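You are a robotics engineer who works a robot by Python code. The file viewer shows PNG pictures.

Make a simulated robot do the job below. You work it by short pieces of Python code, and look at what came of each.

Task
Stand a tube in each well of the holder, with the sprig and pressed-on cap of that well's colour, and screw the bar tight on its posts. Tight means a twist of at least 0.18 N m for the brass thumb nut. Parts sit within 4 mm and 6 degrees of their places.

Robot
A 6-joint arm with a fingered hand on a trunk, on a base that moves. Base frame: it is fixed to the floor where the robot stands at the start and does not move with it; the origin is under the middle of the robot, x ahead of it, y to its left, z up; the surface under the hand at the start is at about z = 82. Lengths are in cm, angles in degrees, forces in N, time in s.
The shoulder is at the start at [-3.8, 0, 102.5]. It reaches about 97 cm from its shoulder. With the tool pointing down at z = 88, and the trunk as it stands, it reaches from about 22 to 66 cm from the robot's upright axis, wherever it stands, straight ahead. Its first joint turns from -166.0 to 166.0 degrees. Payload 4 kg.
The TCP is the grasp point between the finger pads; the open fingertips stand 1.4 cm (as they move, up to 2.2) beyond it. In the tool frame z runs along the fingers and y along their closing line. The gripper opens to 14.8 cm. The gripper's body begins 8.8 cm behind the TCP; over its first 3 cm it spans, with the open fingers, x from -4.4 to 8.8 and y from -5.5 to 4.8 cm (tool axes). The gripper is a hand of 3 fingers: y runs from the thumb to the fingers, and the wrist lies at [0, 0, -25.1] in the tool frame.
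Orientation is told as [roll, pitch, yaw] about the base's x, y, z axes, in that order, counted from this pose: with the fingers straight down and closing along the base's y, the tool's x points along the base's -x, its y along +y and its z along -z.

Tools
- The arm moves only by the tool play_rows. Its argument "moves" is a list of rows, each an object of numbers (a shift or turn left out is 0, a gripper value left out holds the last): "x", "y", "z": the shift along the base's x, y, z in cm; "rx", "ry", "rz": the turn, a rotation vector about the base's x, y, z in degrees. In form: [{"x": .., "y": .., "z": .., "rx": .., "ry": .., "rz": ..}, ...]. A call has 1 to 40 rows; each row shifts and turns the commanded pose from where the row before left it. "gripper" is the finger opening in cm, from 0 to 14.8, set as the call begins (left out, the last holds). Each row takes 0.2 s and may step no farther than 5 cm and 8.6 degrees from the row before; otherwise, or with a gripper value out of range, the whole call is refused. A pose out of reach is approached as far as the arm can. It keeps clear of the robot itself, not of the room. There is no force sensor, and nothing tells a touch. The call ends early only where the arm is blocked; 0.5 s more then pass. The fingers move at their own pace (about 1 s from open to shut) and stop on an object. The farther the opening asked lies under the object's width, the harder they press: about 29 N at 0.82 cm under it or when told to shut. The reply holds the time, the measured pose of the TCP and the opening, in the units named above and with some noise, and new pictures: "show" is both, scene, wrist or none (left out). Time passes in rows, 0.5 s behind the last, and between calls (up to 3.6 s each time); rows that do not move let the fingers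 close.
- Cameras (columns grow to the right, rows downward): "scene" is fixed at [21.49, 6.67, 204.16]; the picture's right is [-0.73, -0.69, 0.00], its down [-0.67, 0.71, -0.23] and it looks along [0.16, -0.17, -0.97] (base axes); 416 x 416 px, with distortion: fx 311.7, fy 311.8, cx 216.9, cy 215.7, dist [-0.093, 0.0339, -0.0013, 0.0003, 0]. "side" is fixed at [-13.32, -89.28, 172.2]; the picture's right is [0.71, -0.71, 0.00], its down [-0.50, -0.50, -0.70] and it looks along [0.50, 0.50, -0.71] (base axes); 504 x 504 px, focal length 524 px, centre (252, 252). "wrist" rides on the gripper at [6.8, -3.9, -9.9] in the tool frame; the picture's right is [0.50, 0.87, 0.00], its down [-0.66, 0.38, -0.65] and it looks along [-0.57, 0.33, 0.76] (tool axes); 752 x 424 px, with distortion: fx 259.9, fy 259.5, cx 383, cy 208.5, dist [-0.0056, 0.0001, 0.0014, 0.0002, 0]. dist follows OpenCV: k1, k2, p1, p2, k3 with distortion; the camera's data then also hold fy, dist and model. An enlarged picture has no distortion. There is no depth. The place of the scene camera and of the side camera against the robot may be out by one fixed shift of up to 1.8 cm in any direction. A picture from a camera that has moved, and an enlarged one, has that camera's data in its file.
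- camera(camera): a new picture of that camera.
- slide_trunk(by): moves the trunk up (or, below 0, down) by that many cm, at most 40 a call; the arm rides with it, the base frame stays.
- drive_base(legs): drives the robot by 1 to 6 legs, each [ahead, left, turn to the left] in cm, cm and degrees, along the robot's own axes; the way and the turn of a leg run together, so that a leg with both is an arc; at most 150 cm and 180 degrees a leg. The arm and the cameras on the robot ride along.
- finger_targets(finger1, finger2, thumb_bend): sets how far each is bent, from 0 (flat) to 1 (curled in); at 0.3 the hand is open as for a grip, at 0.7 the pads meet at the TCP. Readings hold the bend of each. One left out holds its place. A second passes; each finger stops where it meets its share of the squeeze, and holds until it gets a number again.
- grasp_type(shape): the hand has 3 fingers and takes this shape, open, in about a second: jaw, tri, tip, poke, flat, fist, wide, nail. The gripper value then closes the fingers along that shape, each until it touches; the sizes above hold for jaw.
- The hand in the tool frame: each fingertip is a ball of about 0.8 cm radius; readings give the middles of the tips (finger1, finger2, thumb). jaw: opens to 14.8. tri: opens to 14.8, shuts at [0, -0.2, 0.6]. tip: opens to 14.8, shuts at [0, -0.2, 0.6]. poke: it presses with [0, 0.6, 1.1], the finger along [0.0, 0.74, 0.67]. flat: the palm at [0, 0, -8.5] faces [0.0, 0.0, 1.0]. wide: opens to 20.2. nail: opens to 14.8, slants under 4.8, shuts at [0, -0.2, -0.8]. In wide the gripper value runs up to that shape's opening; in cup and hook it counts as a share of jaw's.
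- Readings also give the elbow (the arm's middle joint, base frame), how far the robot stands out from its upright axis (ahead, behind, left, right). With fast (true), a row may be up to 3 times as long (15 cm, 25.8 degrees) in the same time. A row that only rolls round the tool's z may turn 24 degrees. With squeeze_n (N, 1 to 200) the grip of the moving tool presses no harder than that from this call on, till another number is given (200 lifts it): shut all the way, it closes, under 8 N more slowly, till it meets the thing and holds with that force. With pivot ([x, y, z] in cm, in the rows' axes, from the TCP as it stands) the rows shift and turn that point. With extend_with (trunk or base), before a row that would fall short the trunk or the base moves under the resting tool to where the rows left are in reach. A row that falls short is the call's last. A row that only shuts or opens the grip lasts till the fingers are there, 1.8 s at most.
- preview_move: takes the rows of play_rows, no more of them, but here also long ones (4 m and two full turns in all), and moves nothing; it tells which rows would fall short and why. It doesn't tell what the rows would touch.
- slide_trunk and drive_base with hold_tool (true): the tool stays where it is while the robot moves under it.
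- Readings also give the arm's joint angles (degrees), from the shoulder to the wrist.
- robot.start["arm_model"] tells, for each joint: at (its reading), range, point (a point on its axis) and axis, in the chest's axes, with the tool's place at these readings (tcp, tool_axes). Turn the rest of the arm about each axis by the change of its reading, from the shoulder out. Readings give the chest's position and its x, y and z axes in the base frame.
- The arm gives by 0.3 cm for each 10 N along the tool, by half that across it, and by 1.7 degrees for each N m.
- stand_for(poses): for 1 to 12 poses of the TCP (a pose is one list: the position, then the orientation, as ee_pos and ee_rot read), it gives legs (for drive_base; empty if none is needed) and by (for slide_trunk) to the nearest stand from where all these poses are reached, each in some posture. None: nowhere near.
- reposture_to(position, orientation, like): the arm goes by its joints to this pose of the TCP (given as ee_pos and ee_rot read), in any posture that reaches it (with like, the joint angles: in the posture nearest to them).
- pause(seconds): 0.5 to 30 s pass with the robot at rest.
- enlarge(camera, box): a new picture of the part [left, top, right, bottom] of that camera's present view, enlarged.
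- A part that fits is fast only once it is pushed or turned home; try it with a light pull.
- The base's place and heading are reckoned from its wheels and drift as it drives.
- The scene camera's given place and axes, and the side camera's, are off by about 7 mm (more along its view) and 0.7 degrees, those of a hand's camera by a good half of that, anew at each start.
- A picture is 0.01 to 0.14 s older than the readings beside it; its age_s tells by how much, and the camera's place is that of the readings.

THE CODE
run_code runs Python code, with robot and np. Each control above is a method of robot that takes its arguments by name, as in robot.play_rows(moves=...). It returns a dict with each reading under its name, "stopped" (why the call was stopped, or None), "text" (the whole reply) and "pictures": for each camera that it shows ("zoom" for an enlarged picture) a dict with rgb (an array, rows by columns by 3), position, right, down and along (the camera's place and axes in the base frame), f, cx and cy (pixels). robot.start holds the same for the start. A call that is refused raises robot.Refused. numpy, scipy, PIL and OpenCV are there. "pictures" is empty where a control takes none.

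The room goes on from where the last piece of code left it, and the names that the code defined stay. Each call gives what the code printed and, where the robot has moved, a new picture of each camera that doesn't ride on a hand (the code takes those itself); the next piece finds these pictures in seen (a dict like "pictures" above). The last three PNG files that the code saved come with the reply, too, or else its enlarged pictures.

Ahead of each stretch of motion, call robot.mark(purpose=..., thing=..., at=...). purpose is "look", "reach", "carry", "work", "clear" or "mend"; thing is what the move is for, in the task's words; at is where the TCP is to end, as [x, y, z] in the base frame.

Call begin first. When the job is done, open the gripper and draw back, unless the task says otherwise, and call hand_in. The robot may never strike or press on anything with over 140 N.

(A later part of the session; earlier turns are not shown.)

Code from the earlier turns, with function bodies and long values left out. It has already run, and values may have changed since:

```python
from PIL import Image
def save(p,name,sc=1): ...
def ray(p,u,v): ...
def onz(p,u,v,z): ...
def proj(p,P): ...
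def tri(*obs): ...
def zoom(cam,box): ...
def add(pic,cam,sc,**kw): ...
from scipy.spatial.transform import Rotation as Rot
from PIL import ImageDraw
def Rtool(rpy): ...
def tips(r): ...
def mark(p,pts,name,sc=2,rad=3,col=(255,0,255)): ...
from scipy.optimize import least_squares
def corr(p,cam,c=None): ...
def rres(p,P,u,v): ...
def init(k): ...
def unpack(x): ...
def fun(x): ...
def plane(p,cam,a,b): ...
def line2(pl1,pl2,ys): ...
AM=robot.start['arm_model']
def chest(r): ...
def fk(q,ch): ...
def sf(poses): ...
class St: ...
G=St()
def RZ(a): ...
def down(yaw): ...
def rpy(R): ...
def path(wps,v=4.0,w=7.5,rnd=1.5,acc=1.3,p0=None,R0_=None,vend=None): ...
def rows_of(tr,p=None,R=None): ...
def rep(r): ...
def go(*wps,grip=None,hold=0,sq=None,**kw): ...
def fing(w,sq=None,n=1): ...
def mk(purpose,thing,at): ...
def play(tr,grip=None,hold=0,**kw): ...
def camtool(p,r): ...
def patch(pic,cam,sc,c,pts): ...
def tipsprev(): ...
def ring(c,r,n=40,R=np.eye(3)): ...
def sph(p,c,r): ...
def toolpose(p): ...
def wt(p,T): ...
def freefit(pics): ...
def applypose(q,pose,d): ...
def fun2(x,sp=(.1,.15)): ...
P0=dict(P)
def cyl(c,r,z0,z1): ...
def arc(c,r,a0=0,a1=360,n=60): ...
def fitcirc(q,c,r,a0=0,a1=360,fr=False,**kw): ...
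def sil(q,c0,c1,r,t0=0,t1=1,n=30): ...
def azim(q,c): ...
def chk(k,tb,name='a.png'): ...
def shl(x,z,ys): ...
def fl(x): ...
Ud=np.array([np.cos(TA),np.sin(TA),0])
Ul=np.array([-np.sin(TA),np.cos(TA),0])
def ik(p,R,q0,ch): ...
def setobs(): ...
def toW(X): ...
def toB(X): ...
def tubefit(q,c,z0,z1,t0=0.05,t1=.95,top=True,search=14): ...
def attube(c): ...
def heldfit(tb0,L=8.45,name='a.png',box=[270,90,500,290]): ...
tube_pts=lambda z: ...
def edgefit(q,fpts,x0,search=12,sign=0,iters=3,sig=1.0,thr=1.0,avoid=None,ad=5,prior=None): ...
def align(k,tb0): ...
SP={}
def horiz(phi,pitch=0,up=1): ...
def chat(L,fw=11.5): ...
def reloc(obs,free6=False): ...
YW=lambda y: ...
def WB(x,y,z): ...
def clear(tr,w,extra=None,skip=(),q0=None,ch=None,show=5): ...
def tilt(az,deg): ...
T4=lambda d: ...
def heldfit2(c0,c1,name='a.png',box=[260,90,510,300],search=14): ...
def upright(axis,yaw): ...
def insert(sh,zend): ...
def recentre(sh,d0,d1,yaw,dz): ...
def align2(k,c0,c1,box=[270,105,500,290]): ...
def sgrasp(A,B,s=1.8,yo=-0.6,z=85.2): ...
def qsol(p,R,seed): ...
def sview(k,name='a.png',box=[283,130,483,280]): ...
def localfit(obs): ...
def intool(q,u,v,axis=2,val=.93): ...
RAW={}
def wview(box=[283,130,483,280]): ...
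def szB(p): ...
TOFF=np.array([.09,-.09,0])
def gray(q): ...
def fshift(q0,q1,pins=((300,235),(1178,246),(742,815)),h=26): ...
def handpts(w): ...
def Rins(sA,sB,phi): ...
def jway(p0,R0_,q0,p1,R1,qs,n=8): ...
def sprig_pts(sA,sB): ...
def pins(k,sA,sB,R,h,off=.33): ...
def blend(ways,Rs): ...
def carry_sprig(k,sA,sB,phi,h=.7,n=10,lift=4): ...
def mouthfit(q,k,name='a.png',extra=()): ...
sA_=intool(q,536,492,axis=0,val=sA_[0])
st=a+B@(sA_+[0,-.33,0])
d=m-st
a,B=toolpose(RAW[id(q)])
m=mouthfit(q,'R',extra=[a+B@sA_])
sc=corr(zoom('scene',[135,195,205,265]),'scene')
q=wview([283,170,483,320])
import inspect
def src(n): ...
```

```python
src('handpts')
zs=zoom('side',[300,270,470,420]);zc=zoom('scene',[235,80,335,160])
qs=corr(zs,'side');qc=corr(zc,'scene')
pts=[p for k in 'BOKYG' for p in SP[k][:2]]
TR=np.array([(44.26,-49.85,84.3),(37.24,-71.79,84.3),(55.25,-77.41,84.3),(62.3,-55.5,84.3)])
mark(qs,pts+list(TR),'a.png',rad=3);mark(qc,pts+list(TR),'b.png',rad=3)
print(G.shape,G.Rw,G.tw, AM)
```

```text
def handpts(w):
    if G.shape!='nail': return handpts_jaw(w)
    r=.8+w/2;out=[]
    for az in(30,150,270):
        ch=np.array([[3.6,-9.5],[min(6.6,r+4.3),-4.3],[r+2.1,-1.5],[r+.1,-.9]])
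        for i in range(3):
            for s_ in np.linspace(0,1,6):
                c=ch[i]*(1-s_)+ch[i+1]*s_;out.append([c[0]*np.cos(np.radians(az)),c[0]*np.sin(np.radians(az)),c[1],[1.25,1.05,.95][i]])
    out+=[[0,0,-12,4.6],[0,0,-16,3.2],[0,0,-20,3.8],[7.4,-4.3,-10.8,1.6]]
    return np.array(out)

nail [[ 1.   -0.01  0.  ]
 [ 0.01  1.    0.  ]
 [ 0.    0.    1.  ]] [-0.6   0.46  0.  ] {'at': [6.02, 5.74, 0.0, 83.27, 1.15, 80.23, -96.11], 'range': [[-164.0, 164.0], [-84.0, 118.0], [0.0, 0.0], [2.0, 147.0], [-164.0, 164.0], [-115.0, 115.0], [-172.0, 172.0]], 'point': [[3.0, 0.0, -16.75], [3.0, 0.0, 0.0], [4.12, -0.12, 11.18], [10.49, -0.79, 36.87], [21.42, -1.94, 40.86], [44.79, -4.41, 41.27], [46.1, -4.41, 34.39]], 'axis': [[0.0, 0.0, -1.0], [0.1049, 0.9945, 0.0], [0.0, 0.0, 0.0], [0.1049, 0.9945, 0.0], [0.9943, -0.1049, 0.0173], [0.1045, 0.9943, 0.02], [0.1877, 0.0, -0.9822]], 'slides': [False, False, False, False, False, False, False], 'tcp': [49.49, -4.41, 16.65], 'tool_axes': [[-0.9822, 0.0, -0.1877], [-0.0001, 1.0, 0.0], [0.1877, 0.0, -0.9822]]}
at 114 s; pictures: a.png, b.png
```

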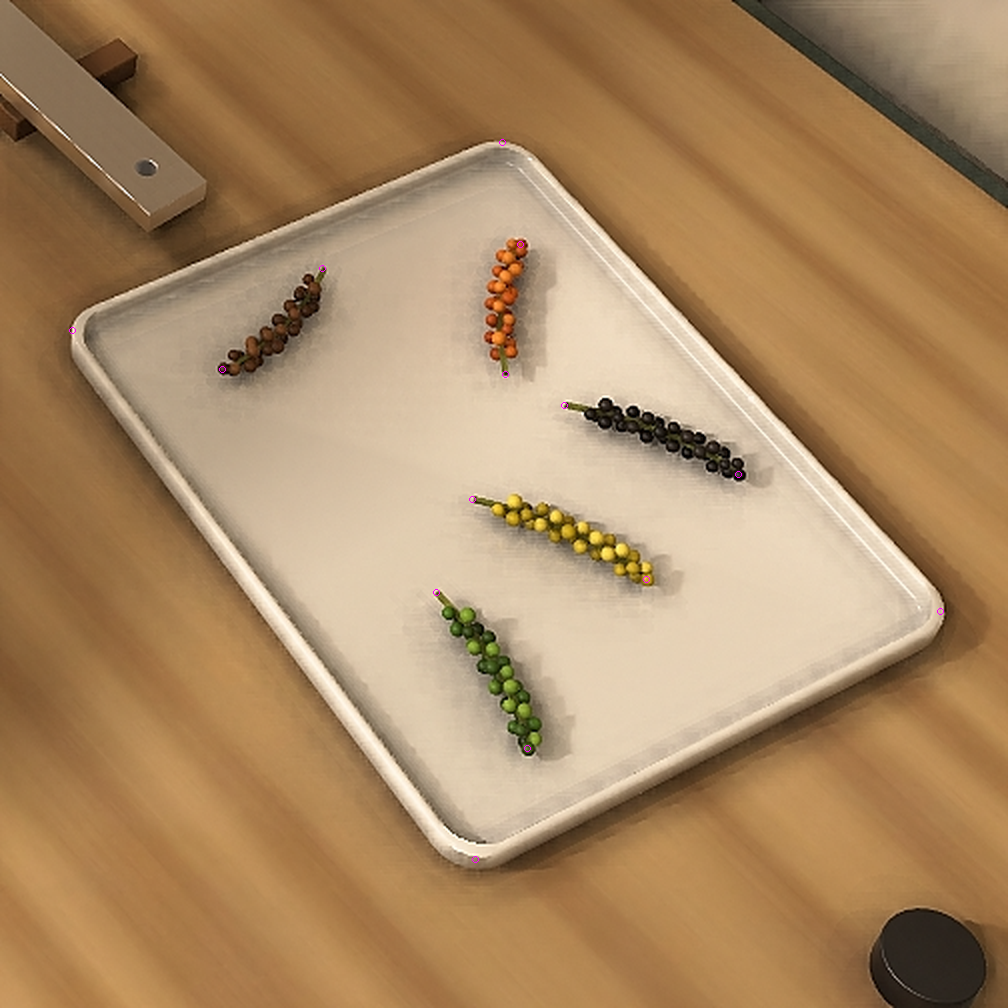

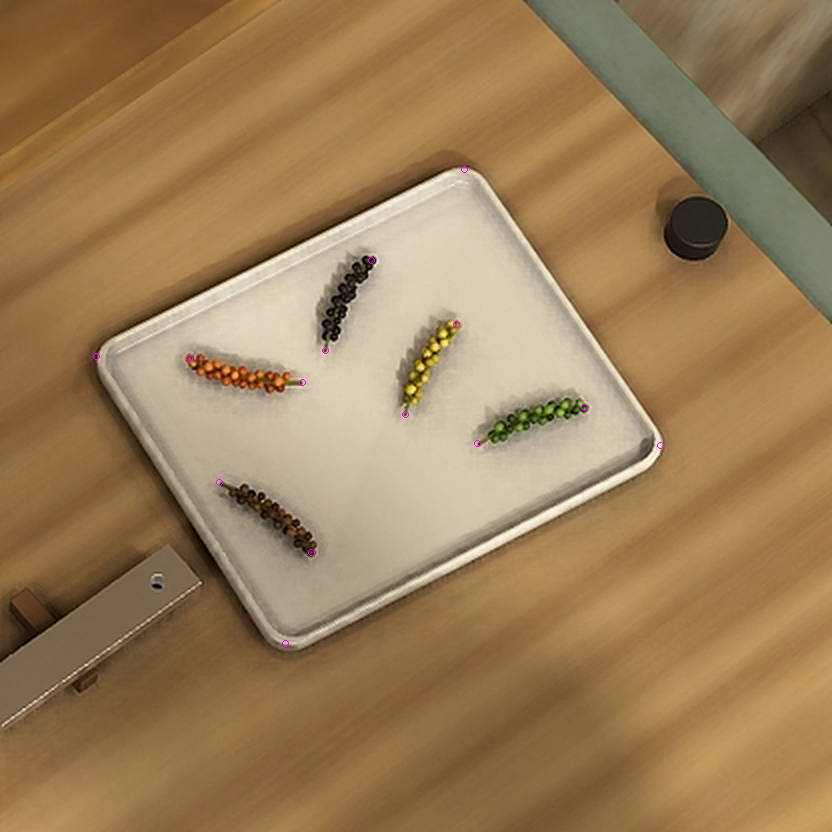

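```python
def segd(X,A,B):
    e=B-A;t=np.clip(((X-A)@e)/(e@e),0,1);return np.linalg.norm(X-A-t[:,None]*e,axis=1)
cen=TR.mean(0);RIM=[]
for i in range(4):
    A,B=TR[i],TR[(i+1)%4];e=(B-A)/np.linalg.norm(B-A);n=np.array([-e[1],e[0],0]);n*=np.sign(n@(cen-A));RIM.append((A,n))
def fpts(w):
    r=.8+w/2;out=[]
    for az in(30,150,270):
        ch=np.array([[min(6.6,r+4.3),-4.3,1.0],[r+2.1,-1.5,.95],[r,-.8,.8]])
        for i in range(2):
            for s_ in np.linspace(0,1,12):
                c=ch[i]*(1-s_)+ch[i+1]*s_;out.append([c[0]*np.cos(np.radians(az)),c[0]*np.sin(np.radians(az)),c[1],c[2]])
    return np.array(out)
def arcpts(A,B,n=13):
    e=(B-A)*[1,1,0];L=np.linalg.norm(e);e/=L;nn=np.array([-e[1],e[0],0]);t=np.linspace(-L/2,L/2,n)
    return (A+B)/2+t[:,None]*e+(.42-t*t/2/11.2)[:,None]*nn
def trayclear(p,R,w,k,left='BOKYG',rimz=84.3):
    hp=fpts(w);S=p+hp[:,:3]@R.T;res={}
    for i,(A,n) in enumerate(RIM):
        d=(S-A)@n;dd=np.maximum(np.abs(d-.25)-.25,0);res['rim%d'%i]=round((np.hypot(dd,np.maximum(S[:,2]-rimz,0))-hp[:,3]).min(),2)
    for j in left:
        X=arcpts(*SP[j][:2],25);X[:,2]=84.15
        rr=np.where(np.linspace(0,1,25)<.15,.12,.57)
        res[j]=round((np.linalg.norm(S[:,None]-X[None],axis=2)-hp[:,3:4]-rr[None]).min(),2)
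    return {a:float(b) for a,b in res.items() if b<.8}
for k in 'BOKYG':
    for s in (1.6,1.9,2.4,3.0):
        p,R,yaw=sgrasp(SP[k][0],SP[k][1],s=s,yo=-.62,z=83.55)
        p2,R2,_=sgrasp(SP[k][0],SP[k][1],s=s,yo=.5,z=83.55);R2=RZ(180)@R2
        print(k,s,round(yaw),trayclear(p,R,2.6,k),'| flipped',trayclear(p2,R2,2.4,k))
```

```text
B 1.6 -5 {'rim0': 0.08, 'rim3': -0.36, 'B': 0.13} | flipped {'rim3': -0.33, 'B': 0.14}
B 1.9 -4 {'rim0': 0.26, 'rim3': -0.4, 'B': 0.13} | flipped {'rim3': -0.34, 'B': 0.15}
B 2.4 -1 {'rim0': 0.58, 'rim3': -0.48, 'B': 0.13} | flipped {'rim3': -0.36, 'B': 0.15}
B 3.0 2 {'rim3': -0.57, 'B': 0.12} | flipped {'rim3': -0.4, 'B': 0.14}
O 1.6 -158 {'rim2': -0.55, 'O': 0.13, 'K': 0.48} | flipped {'rim2': 0.26, 'rim3': -0.08, 'O': 0.15}
O 1.9 -156 {'rim2': -0.49, 'O': 0.13, 'K': 0.31} | flipped {'rim2': 0.39, 'rim3': 0.01, 'O': 0.15}
O 2.4 -154 {'rim2': -0.39, 'O': 0.13, 'K': 0.03} | flipped {'rim2': 0.6, 'rim3': 0.22, 'O': 0.15}
O 3.0 -151 {'rim2': -0.27, 'O': 0.12, 'K': -0.26} | flipped {'rim3': 0.53, 'O': 0.14}
K 1.6 99 {'rim2': -0.47, 'K': 0.13} | flipped {'rim2': -0.69, 'K': 0.15, 'Y': 0.69}
K 1.9 101 {'rim2': -0.42, 'K': 0.13} | flipped {'rim2': -0.65, 'K': 0.15, 'Y': 0.68}
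K 2.4 103 {'rim2': -0.33, 'K': 0.13} | flipped {'rim2': -0.6, 'K': 0.15, 'Y': 0.65}
K 3.0 106 {'rim2': -0.21, 'K': 0.12} | flipped {'rim2': -0.52, 'K': 0.14, 'Y': 0.6}
Y 1.6 96 {'K': 0.65, 'Y': 0.13} | flipped {'Y': 0.15}
Y 1.9 98 {'K': 0.62, 'Y': 0.13} | flipped {'Y': 0.15}
Y 2.4 100 {'K': 0.55, 'Y': 0.13} | flipped {'Y': 0.15}
Y 3.0 103 {'K': 0.44, 'Y': 0.12} | flipped {'Y': 0.14, 'G': 0.72}
G 1.6 55 {'rim0': -0.17, 'rim1': 0.03, 'G': 0.13} | flipped {'rim0': -0.1, 'rim1': -0.44, 'G': 0.15}
G 1.9 57 {'rim0': -0.12, 'rim1': 0.16, 'G': 0.13} | flipped {'rim0': -0.07, 'rim1': -0.35, 'G': 0.15}
G 2.4 60 {'rim0': 0.01, 'rim1': 0.42, 'G': 0.13} | flipped {'rim0': -0.02, 'rim1': -0.22, 'G': 0.15}
G 3.0 63 {'rim0': 0.21, 'rim1': 0.77, 'G': 0.12} | flipped {'rim0': 0.03, 'rim1': 0.09, 'Y': 0.51, 'G': 0.14}
at 114 s; pictures: none, as the robot has not moved
```

```python
def grid(q,name,lines):
    im=Image.fromarray(q['rgb']).resize((q['rgb'].shape[1]*2,q['rgb'].shape[0]*2),Image.LANCZOS);d=ImageDraw.Draw(im)
    for X,col in lines:
        for P in X:
            u,v=proj(q,P)*2;d.ellipse([u-1,v-1,u+1,v+1],fill=col)
    im.save(name)
L=[]
for i in range(4):
    A,B=TR[i],TR[(i+1)%4];n=RIM[i][1];t=np.linspace(.08,.92,14)[:,None]
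    L+=[(A+(B-A)*t,(255,0,0)),(A+(B-A)*t+.5*n,(0,0,255)),(A+(B-A)*t+.5*n-[0,0,.75],(0,160,0))]
q1=corr(zoom('side',[310,275,400,365]),'side');grid(q1,'a.png',L)
q2=corr(zoom('side',[380,295,470,385]),'side');grid(q2,'b.png',L)
q3=corr(zoom('scene',[243,85,320,152]),'scene');grid(q3,'c.png',L)
```

```text
at 114 s; pictures: a.png, b.png, c.png
```

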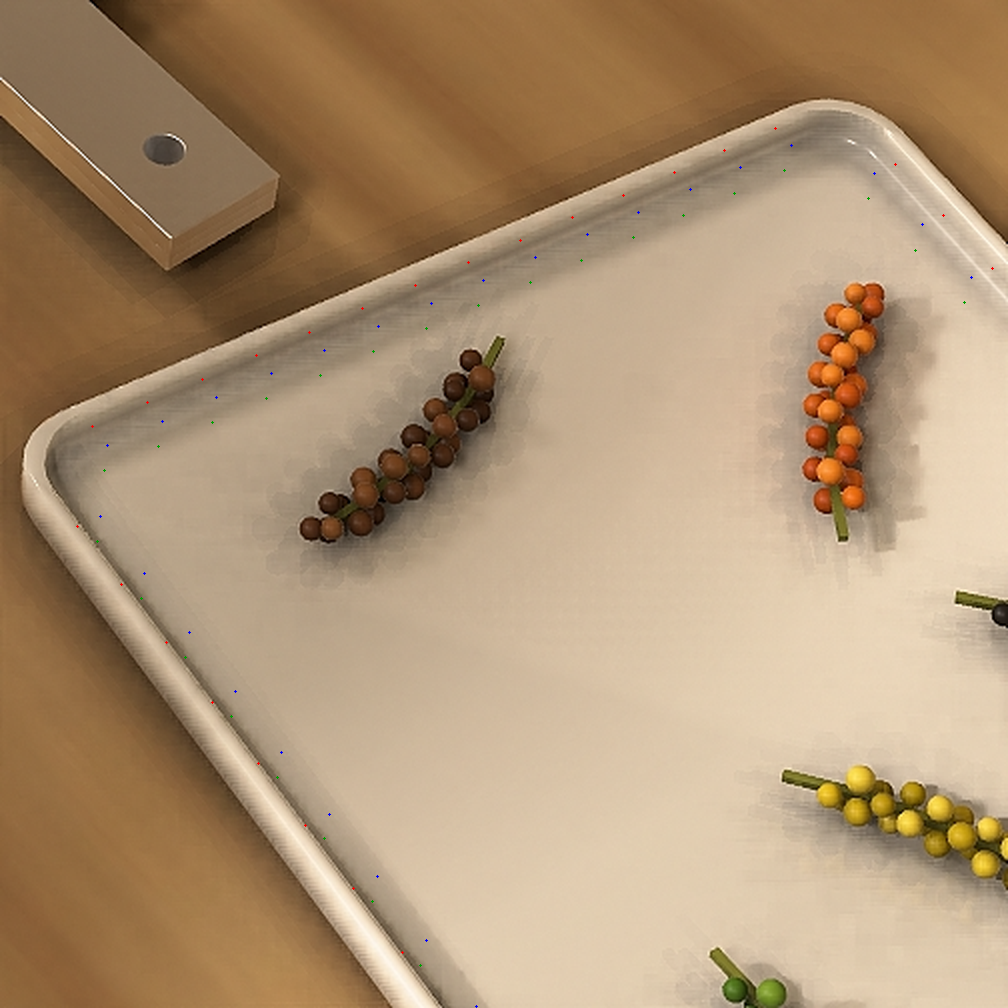

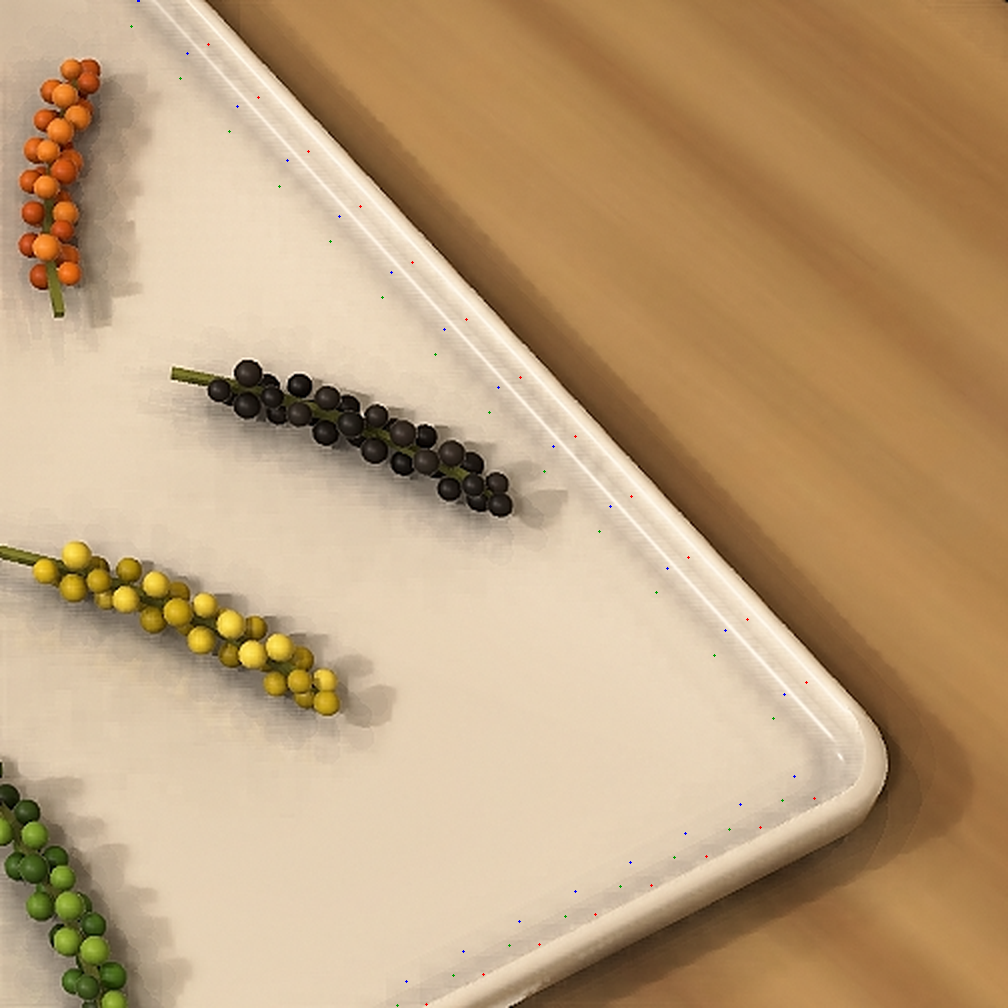

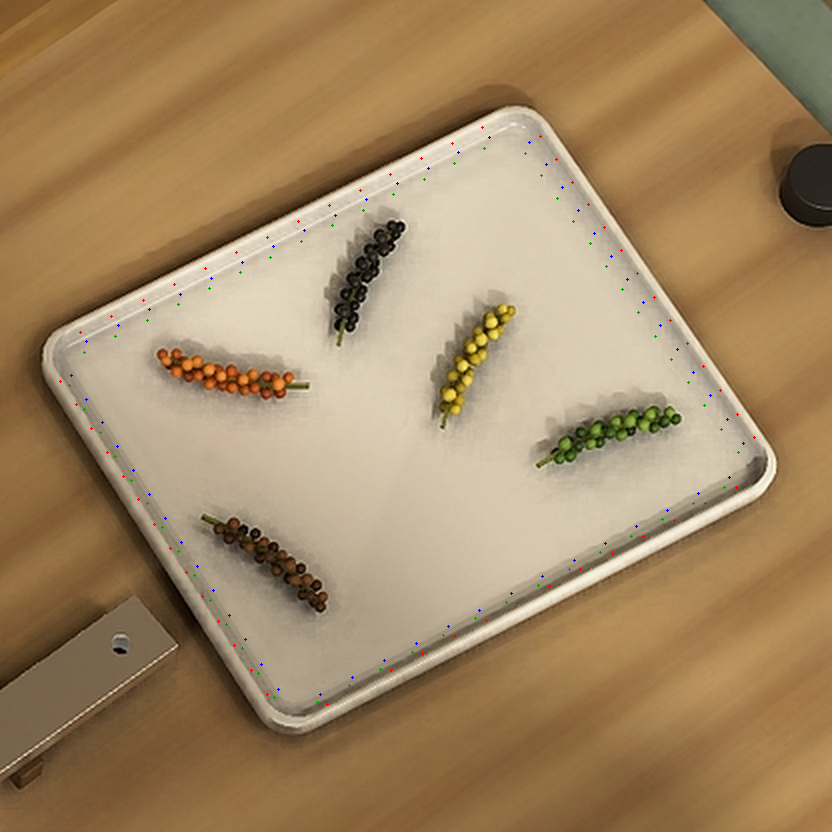

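```python
q4=corr(zoom('side',[305,275,465,415]),'side')
# rim as a rounded rectangle tube: fit the outer silhouette in both fixed cameras
def rimline(x,n=12):
    c=np.array([x[0],x[1],x[5]]);e1=np.array([np.cos(x[2]),np.sin(x[2]),0]);e2=np.array([-e1[1],e1[0],0]);t=np.linspace(-.85,.85,n)[:,None]
    return [(c+e2*x[4]+t*e1*x[3],e1),(c-e2*x[4]+t*e1*x[3],e1),(c+e1*x[3]+t*e2*x[4],e2),(c-e1*x[3]+t*e2*x[4],e2)]
# hand-read centre-line pixels of the rim top (2x pictures)
obs=[(q1,0,120,395),(q1,0,500,237),(q1,0,770,120),(q1,3,80,540),(q1,3,260,775),(q1,3,400,965),
     (q2,2,300,122),(q2,2,550,385),(q2,2,800,652),(q2,1,780,832),(q2,1,520,968),
     (q3,0,70,403),(q3,0,160,540),(q3,0,260,690),(q3,2,100,312),(q3,2,300,210),(q3,2,480,118),(q3,1,560,143),(q3,1,660,285),(q3,1,755,425),(q3,3,730,506),(q3,3,540,605),(q3,3,330,715)]
def f(x):
    Ls=rimline(x);r=[]
    for q,i,u,v in obs:
        X,e=Ls[i];o,d=ray(q,u/2,v/2);n=np.cross(d,e);n/=np.linalg.norm(n);r.append((X[0]-o)@n)
    return r
so=least_squares(f,[49.8,-63.6,np.radians(-17.4),9.5,11.5,84.4]);xr=so.x;print(xr,np.degrees(xr[2]),np.round(so.fun,2))
RIMC=[(X[0],np.array([-e[1],e[0],0])*np.sign(np.array([-e[1],e[0],0])@(np.r_[xr[:2],0]-X[0]))) for X,e in rimline(xr)]
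def trayclear(p,R,w,k,left='BOKYG'):
    hp=fpts(w);S=p+hp[:,:3]@R.T;res={}
    for nm,(A,n) in zip(['left','right','back','front'],RIMC):
        d=(S-A)@n;res[nm]=round((np.hypot(np.maximum(np.abs(d)-.2,0),np.maximum(S[:,2]-xr[5]-.05,0))-hp[:,3]).min(),2)
    for j in left:
        X=arcpts(*SP[j][:2],25);X[:,2]=84.15
        rr=np.where(np.linspace(0,1,25)<.15,.12,.57)
        res[j]=round((np.linalg.norm(S[:,None]-X[None],axis=2)-hp[:,3:4]-rr[None]).min(),2)
    return {a:float(b) for a,b in res.items() if b<.8}
for k in 'BOKYG':
    for s in (1.6,1.9,2.4,3.8):
        p,R,yaw=sgrasp(SP[k][0],SP[k][1],s=s,yo=-.62,z=83.55)
        p2,R2,_=sgrasp(SP[k][0],SP[k][1],s=s,yo=.5,z=83.55);R2=RZ(180)@R2
        print(k,s,round(yaw),trayclear(p,R,2.6,k),'| flipped',trayclear(p2,R2,2.4,k))
```

```text
[ 49.67 -63.65  -0.31   9.78  11.77  84.52] -17.961013639783552 [-0.02 -0.08 -0.04 -0.13 -0.17 -0.12  0.09  0.04  0.04  0.06  0.03  0.11
  0.06 -0.05 -0.01 -0.05 -0.09 -0.03 -0.07  0.    0.16  0.13  0.12]
B 1.6 -5 {'left': -0.43, 'front': 0.45, 'B': 0.13} | flipped {'left': -0.45, 'B': 0.14}
B 1.9 -4 {'left': -0.48, 'front': 0.64, 'B': 0.13} | flipped {'left': -0.46, 'B': 0.15}
B 2.4 -1 {'left': -0.56, 'B': 0.13} | flipped {'left': -0.48, 'B': 0.15}
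B 3.8 6 {'left': -0.77, 'B': 0.12} | flipped {'left': -0.57, 'B': 0.14}
O 1.6 -158 {'back': -0.67, 'O': 0.13, 'K': 0.48} | flipped {'left': 0.05, 'back': 0.62, 'O': 0.15}
O 1.9 -156 {'back': -0.61, 'O': 0.13, 'K': 0.31} | flipped {'left': 0.17, 'back': 0.75, 'O': 0.15}
O 2.4 -154 {'back': -0.51, 'O': 0.13, 'K': 0.03} | flipped {'left': 0.41, 'O': 0.15}
O 3.8 -147 {'back': 0.12, 'O': 0.12, 'K': -0.42} | flipped {'O': 0.14}
K 1.6 99 {'back': -0.57, 'K': 0.13} | flipped {'back': -0.77, 'K': 0.15, 'Y': 0.69}
K 1.9 101 {'back': -0.52, 'K': 0.13} | flipped {'back': -0.76, 'K': 0.15, 'Y': 0.68}
K 2.4 103 {'back': -0.44, 'K': 0.13} | flipped {'back': -0.7, 'K': 0.15, 'Y': 0.65}
K 3.8 110 {'back': 0.36, 'K': 0.12} | flipped {'back': -0.52, 'O': 0.37, 'K': 0.14, 'Y': 0.53}
Y 1.6 96 {'K': 0.65, 'Y': 0.13} | flipped {'Y': 0.15}
Y 1.9 98 {'K': 0.62, 'Y': 0.13} | flipped {'Y': 0.15}
Y 2.4 100 {'K': 0.55, 'Y': 0.13} | flipped {'Y': 0.15}
Y 3.8 107 {'K': 0.37, 'Y': 0.12} | flipped {'Y': 0.14, 'G': 0.47}
G 1.6 55 {'right': 0.27, 'front': 0.13, 'G': 0.13} | flipped {'right': -0.57, 'front': 0.26, 'G': 0.15}
G 1.9 57 {'right': 0.43, 'front': 0.27, 'G': 0.13} | flipped {'right': -0.47, 'front': 0.3, 'G': 0.15}
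G 2.4 60 {'right': 0.72, 'front': 0.48, 'G': 0.13} | flipped {'right': -0.19, 'front': 0.37, 'G': 0.15}
G 3.8 67 {'G': 0.12} | flipped {'front': 0.48, 'Y': 0.08, 'G': 0.14}
at 114 s; pictures: 277_zoom.png
```

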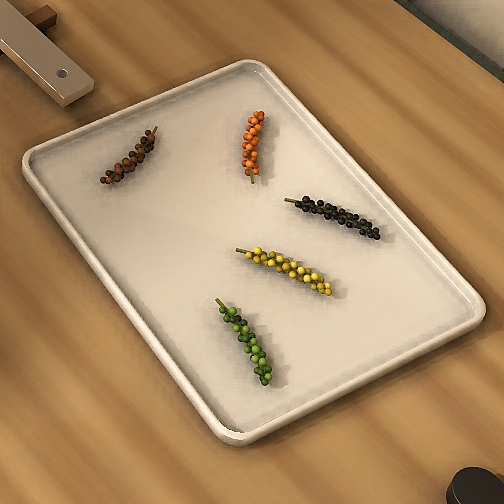

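```python
from scipy.optimize import minimize
def tc_raw(p,R,w,k):
    hp=fpts(w);S=p+hp[:,:3]@R.T
    rim=min((np.hypot(np.maximum(np.abs((S-A)@n)-.2,0),np.maximum(S[:,2]-xr[5]-.05,0))-hp[:,3]).min() for A,n in RIMC)
    X=arcpts(*SP[k][:2],25);X[:,2]=84.15;rr=np.where(np.linspace(0,1,25)<.15,.12,.57)
    D=np.linalg.norm(S[:,None]-X[None],axis=2)-hp[:,3:4]-rr[None]
    return rim,[round(D[i*24:(i+1)*24].min(),2) for i in range(3)]
for dyaw in(0,-6,-10,-14):
  for w in(2.6,3.0):
    for yo in(-.62,-.5,-.4):
        p,R,yaw=sgrasp(SP['B'][0],SP['B'][1],s=1.8,yo=yo,z=83.55);R=RZ(dyaw)@R
        rim,d=tc_raw(p,R,w,'B');print(dyaw,w,yo,round(rim,2),d)
```

```text
0 2.6 -0.62 -0.46 [np.float64(0.17), np.float64(0.14), np.float64(0.12)]
0 2.6 -0.5 -0.42 [np.float64(0.05), np.float64(0.03), np.float64(0.24)]
0 2.6 -0.4 -0.37 [np.float64(-0.05), np.float64(-0.07), np.float64(0.34)]
0 3.0 -0.62 -0.51 [np.float64(0.28), np.float64(0.21), np.float64(0.32)]
0 3.0 -0.5 -0.47 [np.float64(0.16), np.float64(0.09), np.float64(0.44)]
0 3.0 -0.4 -0.44 [np.float64(0.06), np.float64(-0.01), np.float64(0.54)]
-6 2.6 -0.62 -0.3 [np.float64(0.36), np.float64(-0.06), np.float64(0.12)]
-6 2.6 -0.5 -0.21 [np.float64(0.24), np.float64(-0.18), np.float64(0.24)]
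-6 2.6 -0.4 -0.14 [np.float64(0.14), np.float64(-0.28), np.float64(0.33)]
-6 3.0 -0.62 -0.37 [np.float64(0.47), np.float64(-0.02), np.float64(0.31)]
-6 3.0 -0.5 -0.3 [np.float64(0.35), np.float64(-0.14), np.float64(0.43)]
-6 3.0 -0.4 -0.23 [np.float64(0.25), np.float64(-0.24), np.float64(0.53)]
-10 2.6 -0.62 -0.12 [np.float64(0.48), np.float64(-0.21), np.float64(0.1)]
-10 2.6 -0.5 -0.02 [np.float64(0.36), np.float64(-0.32), np.float64(0.22)]
-10 2.6 -0.4 0.07 [np.float64(0.26), np.float64(-0.42), np.float64(0.32)]
-10 3.0 -0.62 -0.21 [np.float64(0.6), np.float64(-0.18), np.float64(0.29)]
-10 3.0 -0.5 -0.11 [np.float64(0.48), np.float64(-0.29), np.float64(0.41)]
-10 3.0 -0.4 -0.03 [np.float64(0.38), np.float64(-0.39), np.float64(0.51)]
-14 2.6 -0.62 0.08 [np.float64(0.6), np.float64(-0.35), np.float64(0.07)]
-14 2.6 -0.5 0.19 [np.float64(0.48), np.float64(-0.46), np.float64(0.19)]
-14 2.6 -0.4 0.28 [np.float64(0.39), np.float64(-0.56), np.float64(0.29)]
-14 3.0 -0.62 -0.0 [np.float64(0.72), np.float64(-0.34), np.float64(0.27)]
-14 3.0 -0.5 0.1 [np.float64(0.6), np.float64(-0.45), np.float64(0.39)]
-14 3.0 -0.4 0.19 [np.float64(0.5), np.float64(-0.54), np.float64(0.48)]
at 114 s; pictures: none, as the robot has not moved
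```

```python
def leanto(R,n,deg):
    a=np.cross(n,[0,0,1.]);a/=np.linalg.norm(a);return Rot.from_rotvec(a*np.radians(deg)).as_matrix()@R
def to_tray(pg,Rg,q7,h=3.2,n=10):
    p0=G.p+[0,0,3.5]-1.0*G.R[:,2];pre=pg+[0,0,h+4]-1.5*Ud+1*Ul
    mid,qa,qb=jway(p0,G.R,G.r['joint angles'],pre,Rg,[28,25,0,85,0,60,q7],n)
    over=np.r_[toB(P0['pRt'])[:2],104.]-3*Ud-5*Ul
    mid=blend([p0+[0,0,1.5],over,np.r_[(pre[:2]+over[:2])/2-3*Ud[:2],100],pre],[m[1] for m in mid])
    print('qb',qb.round())
    return path([(G.p+[0,0,1.5],None,2),(p0,None)]+mid+[(pre,Rg),(pg+[0,0,h],None,2)],rnd=1.2,w=8.2,v=4.5)
pg,Rg,yaw=sgrasp(toB(SP['B'][0])+TOFF,toB(SP['B'][1])+TOFF,s=1.85,yo=-.66,z=83.69)
Rg=leanto(RZ(-8)@Rg,-RIMC[0][1],2.5)
print(pg,yaw,tc_raw(toW(pg-TOFF)-[0,0,.05],G.Rw@Rg,2.7,'B'))
tr=to_tray(pg,Rg,-110)
Q,b,e=clear(tr,2.7)
pv=robot.preview_move(moves=rows_of(tr)[:40]);print(pv['text'][:300])
```

```text
[ 48.32 -53.64  83.69] -3.5359119644805332 (np.float64(-0.1093933263371486), [np.float64(0.45), np.float64(-0.07), np.float64(0.15)])
qb [  27.   17.    0.  101.    9.   53. -111.]
30 rows; ikerr 0.00 far 52.4 qmin [ -61.   11.   99. -115.   49. -124.] qmax [  28.   37.  115.   10.   97. -111.] dq 8.4 [('tO', (0.01, 0)), ('tR', (0.26, 0)), ('shelf', (1.85, 22)), ('block', (3.14, 0)), ('tB', (3.17, 0))]
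every row is in reach
fingertips at the last pose, as now bent (base frame): [[46.9, -52.4, 87.8], [50.3, -53.0, 87.8], [48.0, -55.8, 87.5]]
at 114 s; pictures: scene, side
```

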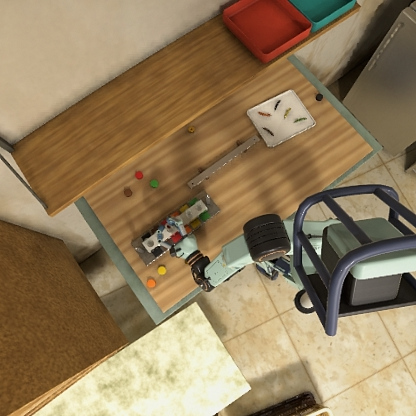

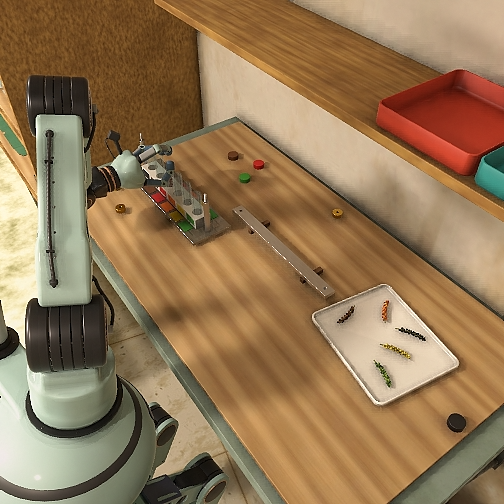

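```python
mk('reach','brown sprig',pg)
play(tr)
q=wview([263,130,503,310])
def showsprig(q,k,name='a.png'):
    X=toB(arcpts(*SP[k][:2],9))+TOFF;X[:,2]=84.27
    mark(q,X,name,rad=3)
showsprig(q,'B')
```

```text
t 120.5 pos [48.61, -53.73, 86.74] err [ 0.29 -0.09 -0.15] [ 0.07  0.27 -0.06] w 2.61 q [27.4, 23.2, 0.0, 98.7, 9.7, 49.6, -111.6]
at 121 s; pictures: scene, side, a.png
```

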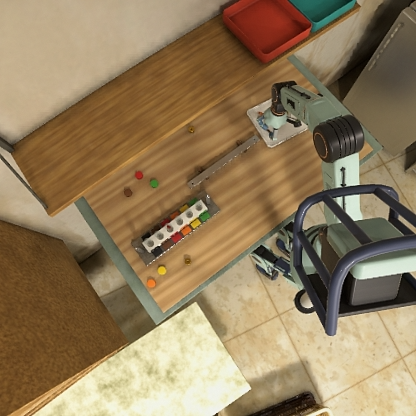

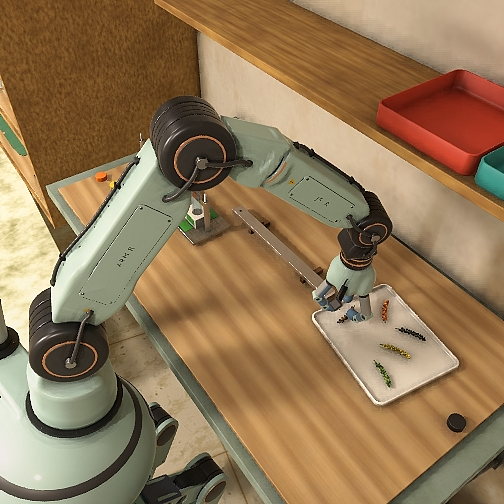

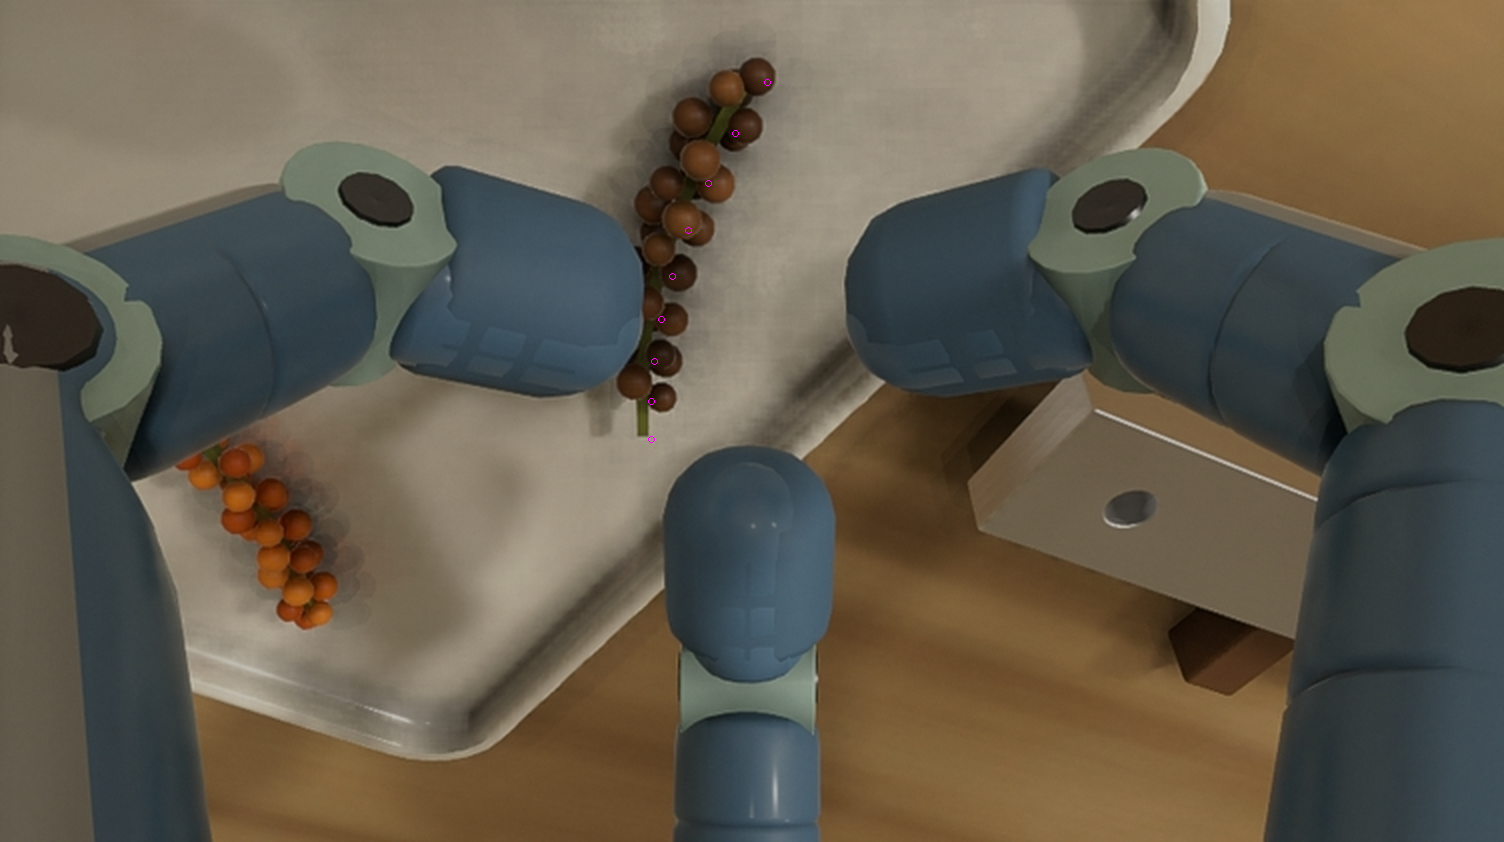

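```python
def relsprig(q,uvA,uvB,z=84.27):
    a,B=toolpose(RAW[id(q)]);dz=a[2]-G.p[2]
    A_=onz(q,uvA[0]/2,uvA[1]/2,z+dz);B_=onz(q,uvB[0]/2,uvB[1]/2,z+dz)
    off=G.p-a;print('tool-cmd',-off,'len',np.linalg.norm(A_-B_).round(2));return A_+off,B_+off
A_,B_=relsprig(q,(643,435),(757,76))
print(A_,B_,toB(SP['B'][0])+TOFF,toB(SP['B'][1])+TOFF)
A2,B2=relsprig(q,(643,435),(757,76),z=84.42);print(A2,B2)
```

```text
tool-cmd [ 0.03 -0.12 -0.12] len 6.15
[ 52.55 -53.75  84.27] [ 46.41 -54.03  84.27] [ 52.51 -53.75  84.26] [ 46.41 -54.03  84.24]
tool-cmd [ 0.03 -0.12 -0.12] len 6.08
[ 52.4  -53.79  84.42] [ 46.33 -54.06  84.42]
at 121 s; pictures: none, as the robot has not moved
```

```python
go((pg+[0,0,.9],None,1.5),(pg-[0,0,.15],None,.5),rnd=.3)
print(G.r['fingertips'],G.r['bend'])
q=wview([263,130,503,310]);save(q,'a.png',2)
```

```text
t 122.0 pos [48.52, -53.62, 83.68] err [0.2  0.02 0.14] [-0.05  0.19 -0.06] w 2.63 q [26.9, 26.1, 0.0, 99.8, 10.2, 45.5, -112.1]  
[[1.84, 1.08, -0.81], [-1.65, 1.08, -0.83], [-0.01, -2.09, -0.92]] [0.68, 0.69, 0.56]
at 122 s; pictures: scene, side, a.png
```

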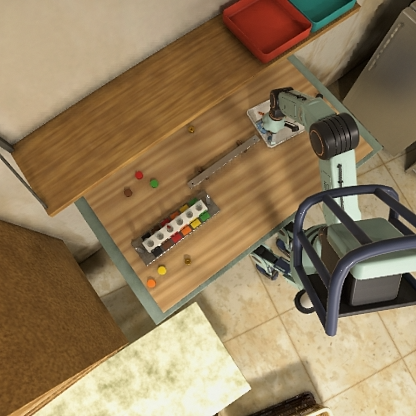

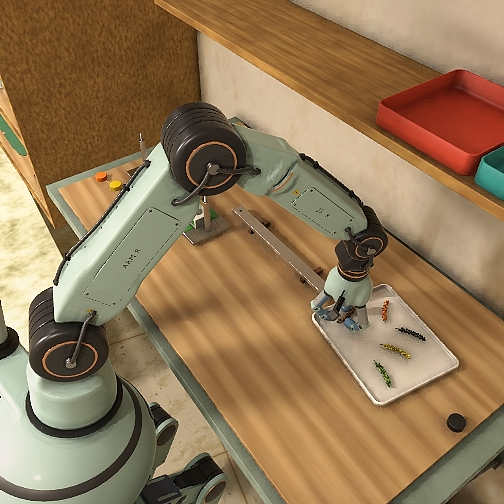

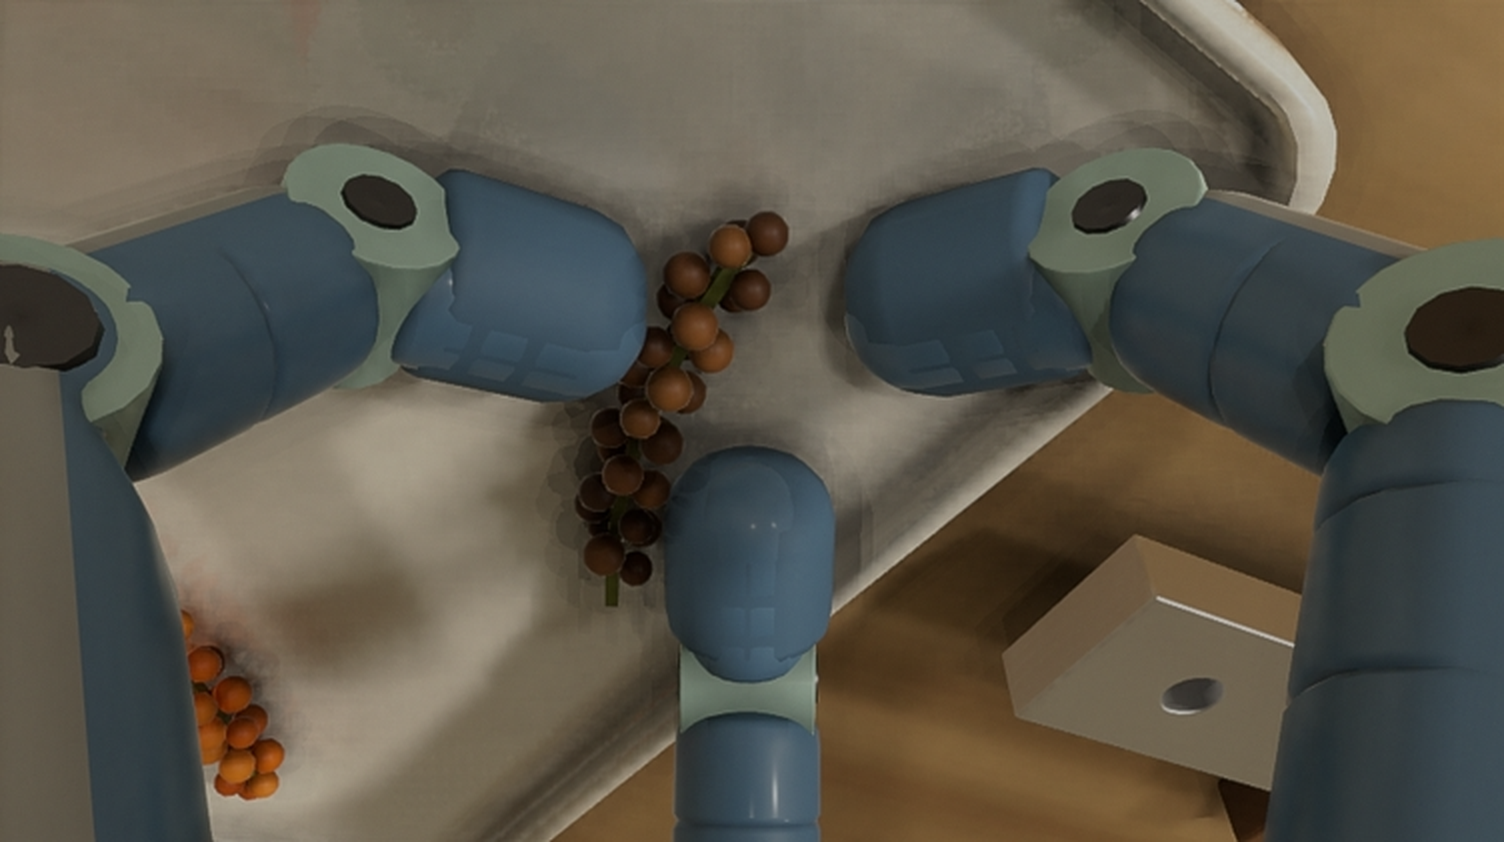

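```python
play([(G.p-[0,0,.15],G.R)])
fing(0,sq=5)
print(G.r['fingertips'],G.r['bend'])
q0_=wview([263,130,503,310]);save(q0_,'b.png',2)
mk('carry','brown sprig',toB(P0['wB'])+[0,0,9])
play([(G.p+[0,0,.8*i],G.R) for i in range(1,5)])
q=wview();save(q,'a.png',2)
```

```text
t 122.6 pos [48.52, -53.64, 83.67] err [ 0.2  -0.    0.28] [-0.05  0.19 -0.16] w 2.65 q [26.9, 26.1, 0.0, 99.8, 10.1, 45.4, -112.0]  
t 123.3 pos [48.53, -53.6, 83.66] err [0.21 0.04 0.27] [-0.05  0.19 -0.16] w 1.75 q [26.9, 26.1, 0.0, 99.9, 10.1, 45.3, -112.0]  
[[1.23, 0.8, -0.8], [-1.27, 0.83, -0.79], [-0.02, -1.87, -0.82]] [0.72, 0.71, 0.58]
t 124.5 pos [48.25, -53.66, 86.5] err [-0.07 -0.02 -0.09] [ 0.05  0.17 -0.06] w 1.31 q [27.3, 23.1, 0.0, 99.3, 9.7, 48.9, -111.7]
at 125 s; pictures: scene, side, b.png, a.png
```

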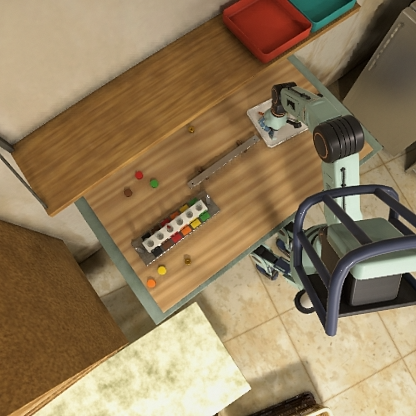

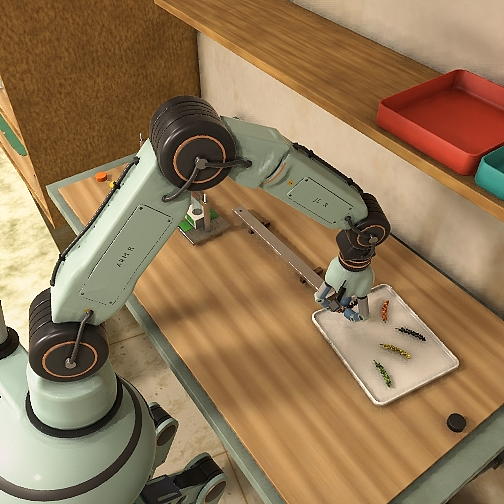

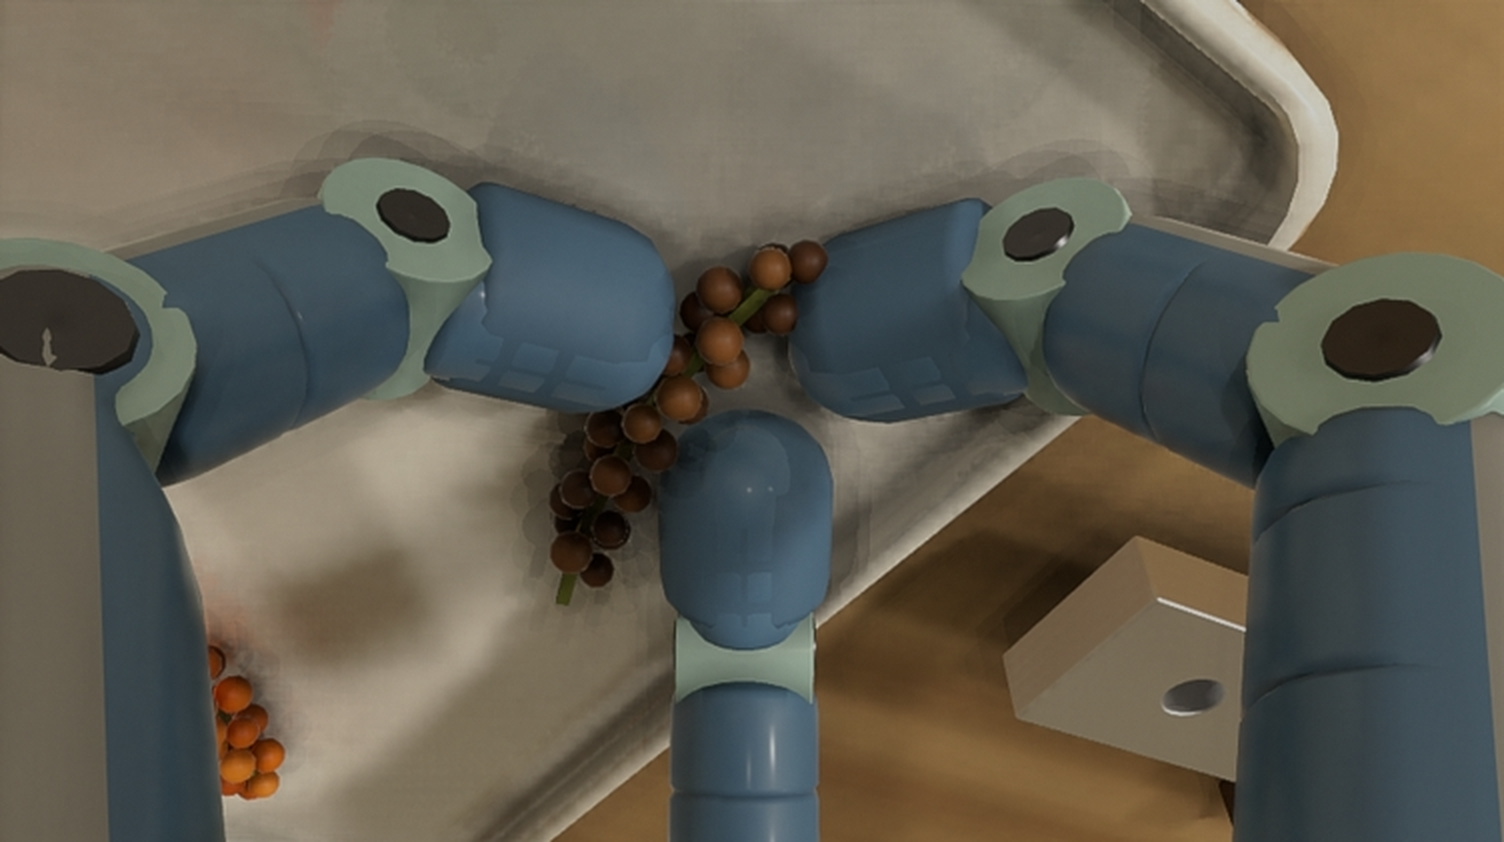

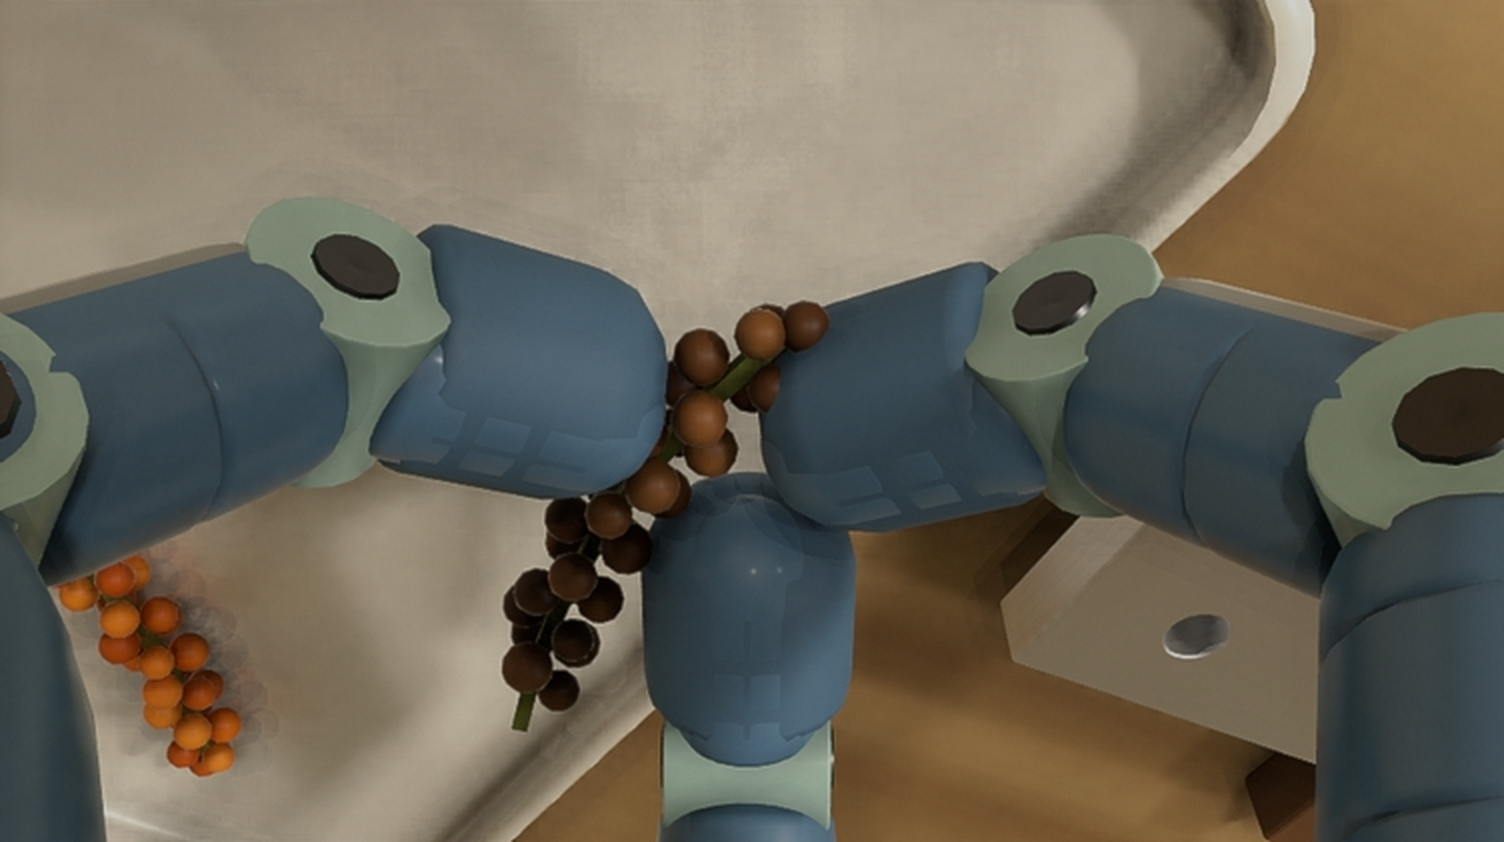

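```python
sA_=intool(q,519,730,val=-.85);sB_=intool(q,806,325,val=-.85);print(sA_,sB_,np.linalg.norm(sA_-sB_))
for v in(-.6,-.85,-1.1): print(v,intool(q,519,730,val=v),np.linalg.norm(intool(q,519,730,val=v)-intool(q,806,325,val=-.85)))
qz=szB(corr(zoom('side',[320,285,380,345]),'side')) if False else corr(zoom('side',[320,285,380,345]),'side')
mark(qz,[toW(G.p+G.R@sA_-TOFF),toW(G.p+G.R@sB_-TOFF)],'a.png')
tr,Ri,ho=carry_sprig('B',sA_,sB_,-8)
Q,b,e=clear(tr,1.4,extra=sprig_pts(sA_,sB_));print(Q[-1].round())
```

```text
[-4.31 -0.23 -0.85] [ 1.7  -0.38 -0.85] 6.015197387729518
-0.6 [-4.62 -0.12 -0.6 ] 6.332333078523457
-0.85 [-4.31 -0.23 -0.85] 6.015197387729518
-1.1 [-4.   -0.33 -1.1 ] 5.7100554431408215
31 rows; ikerr 0.00 far 52.1 qmin [ -63.    9.  100. -113.   49. -127.] qmax [  28.   40.  110.   10.   96. -111.] dq 7.8 [('tR', (0.55, 30)), ('tB', (0.69, 30)), ('shelf', (2.86, 6)), ('tK', (3.27, 30)), ('table', (3.98, 0))]
[ -61.   40.    0.  106. -113.   87. -119.]
at 125 s; pictures: a.png
```

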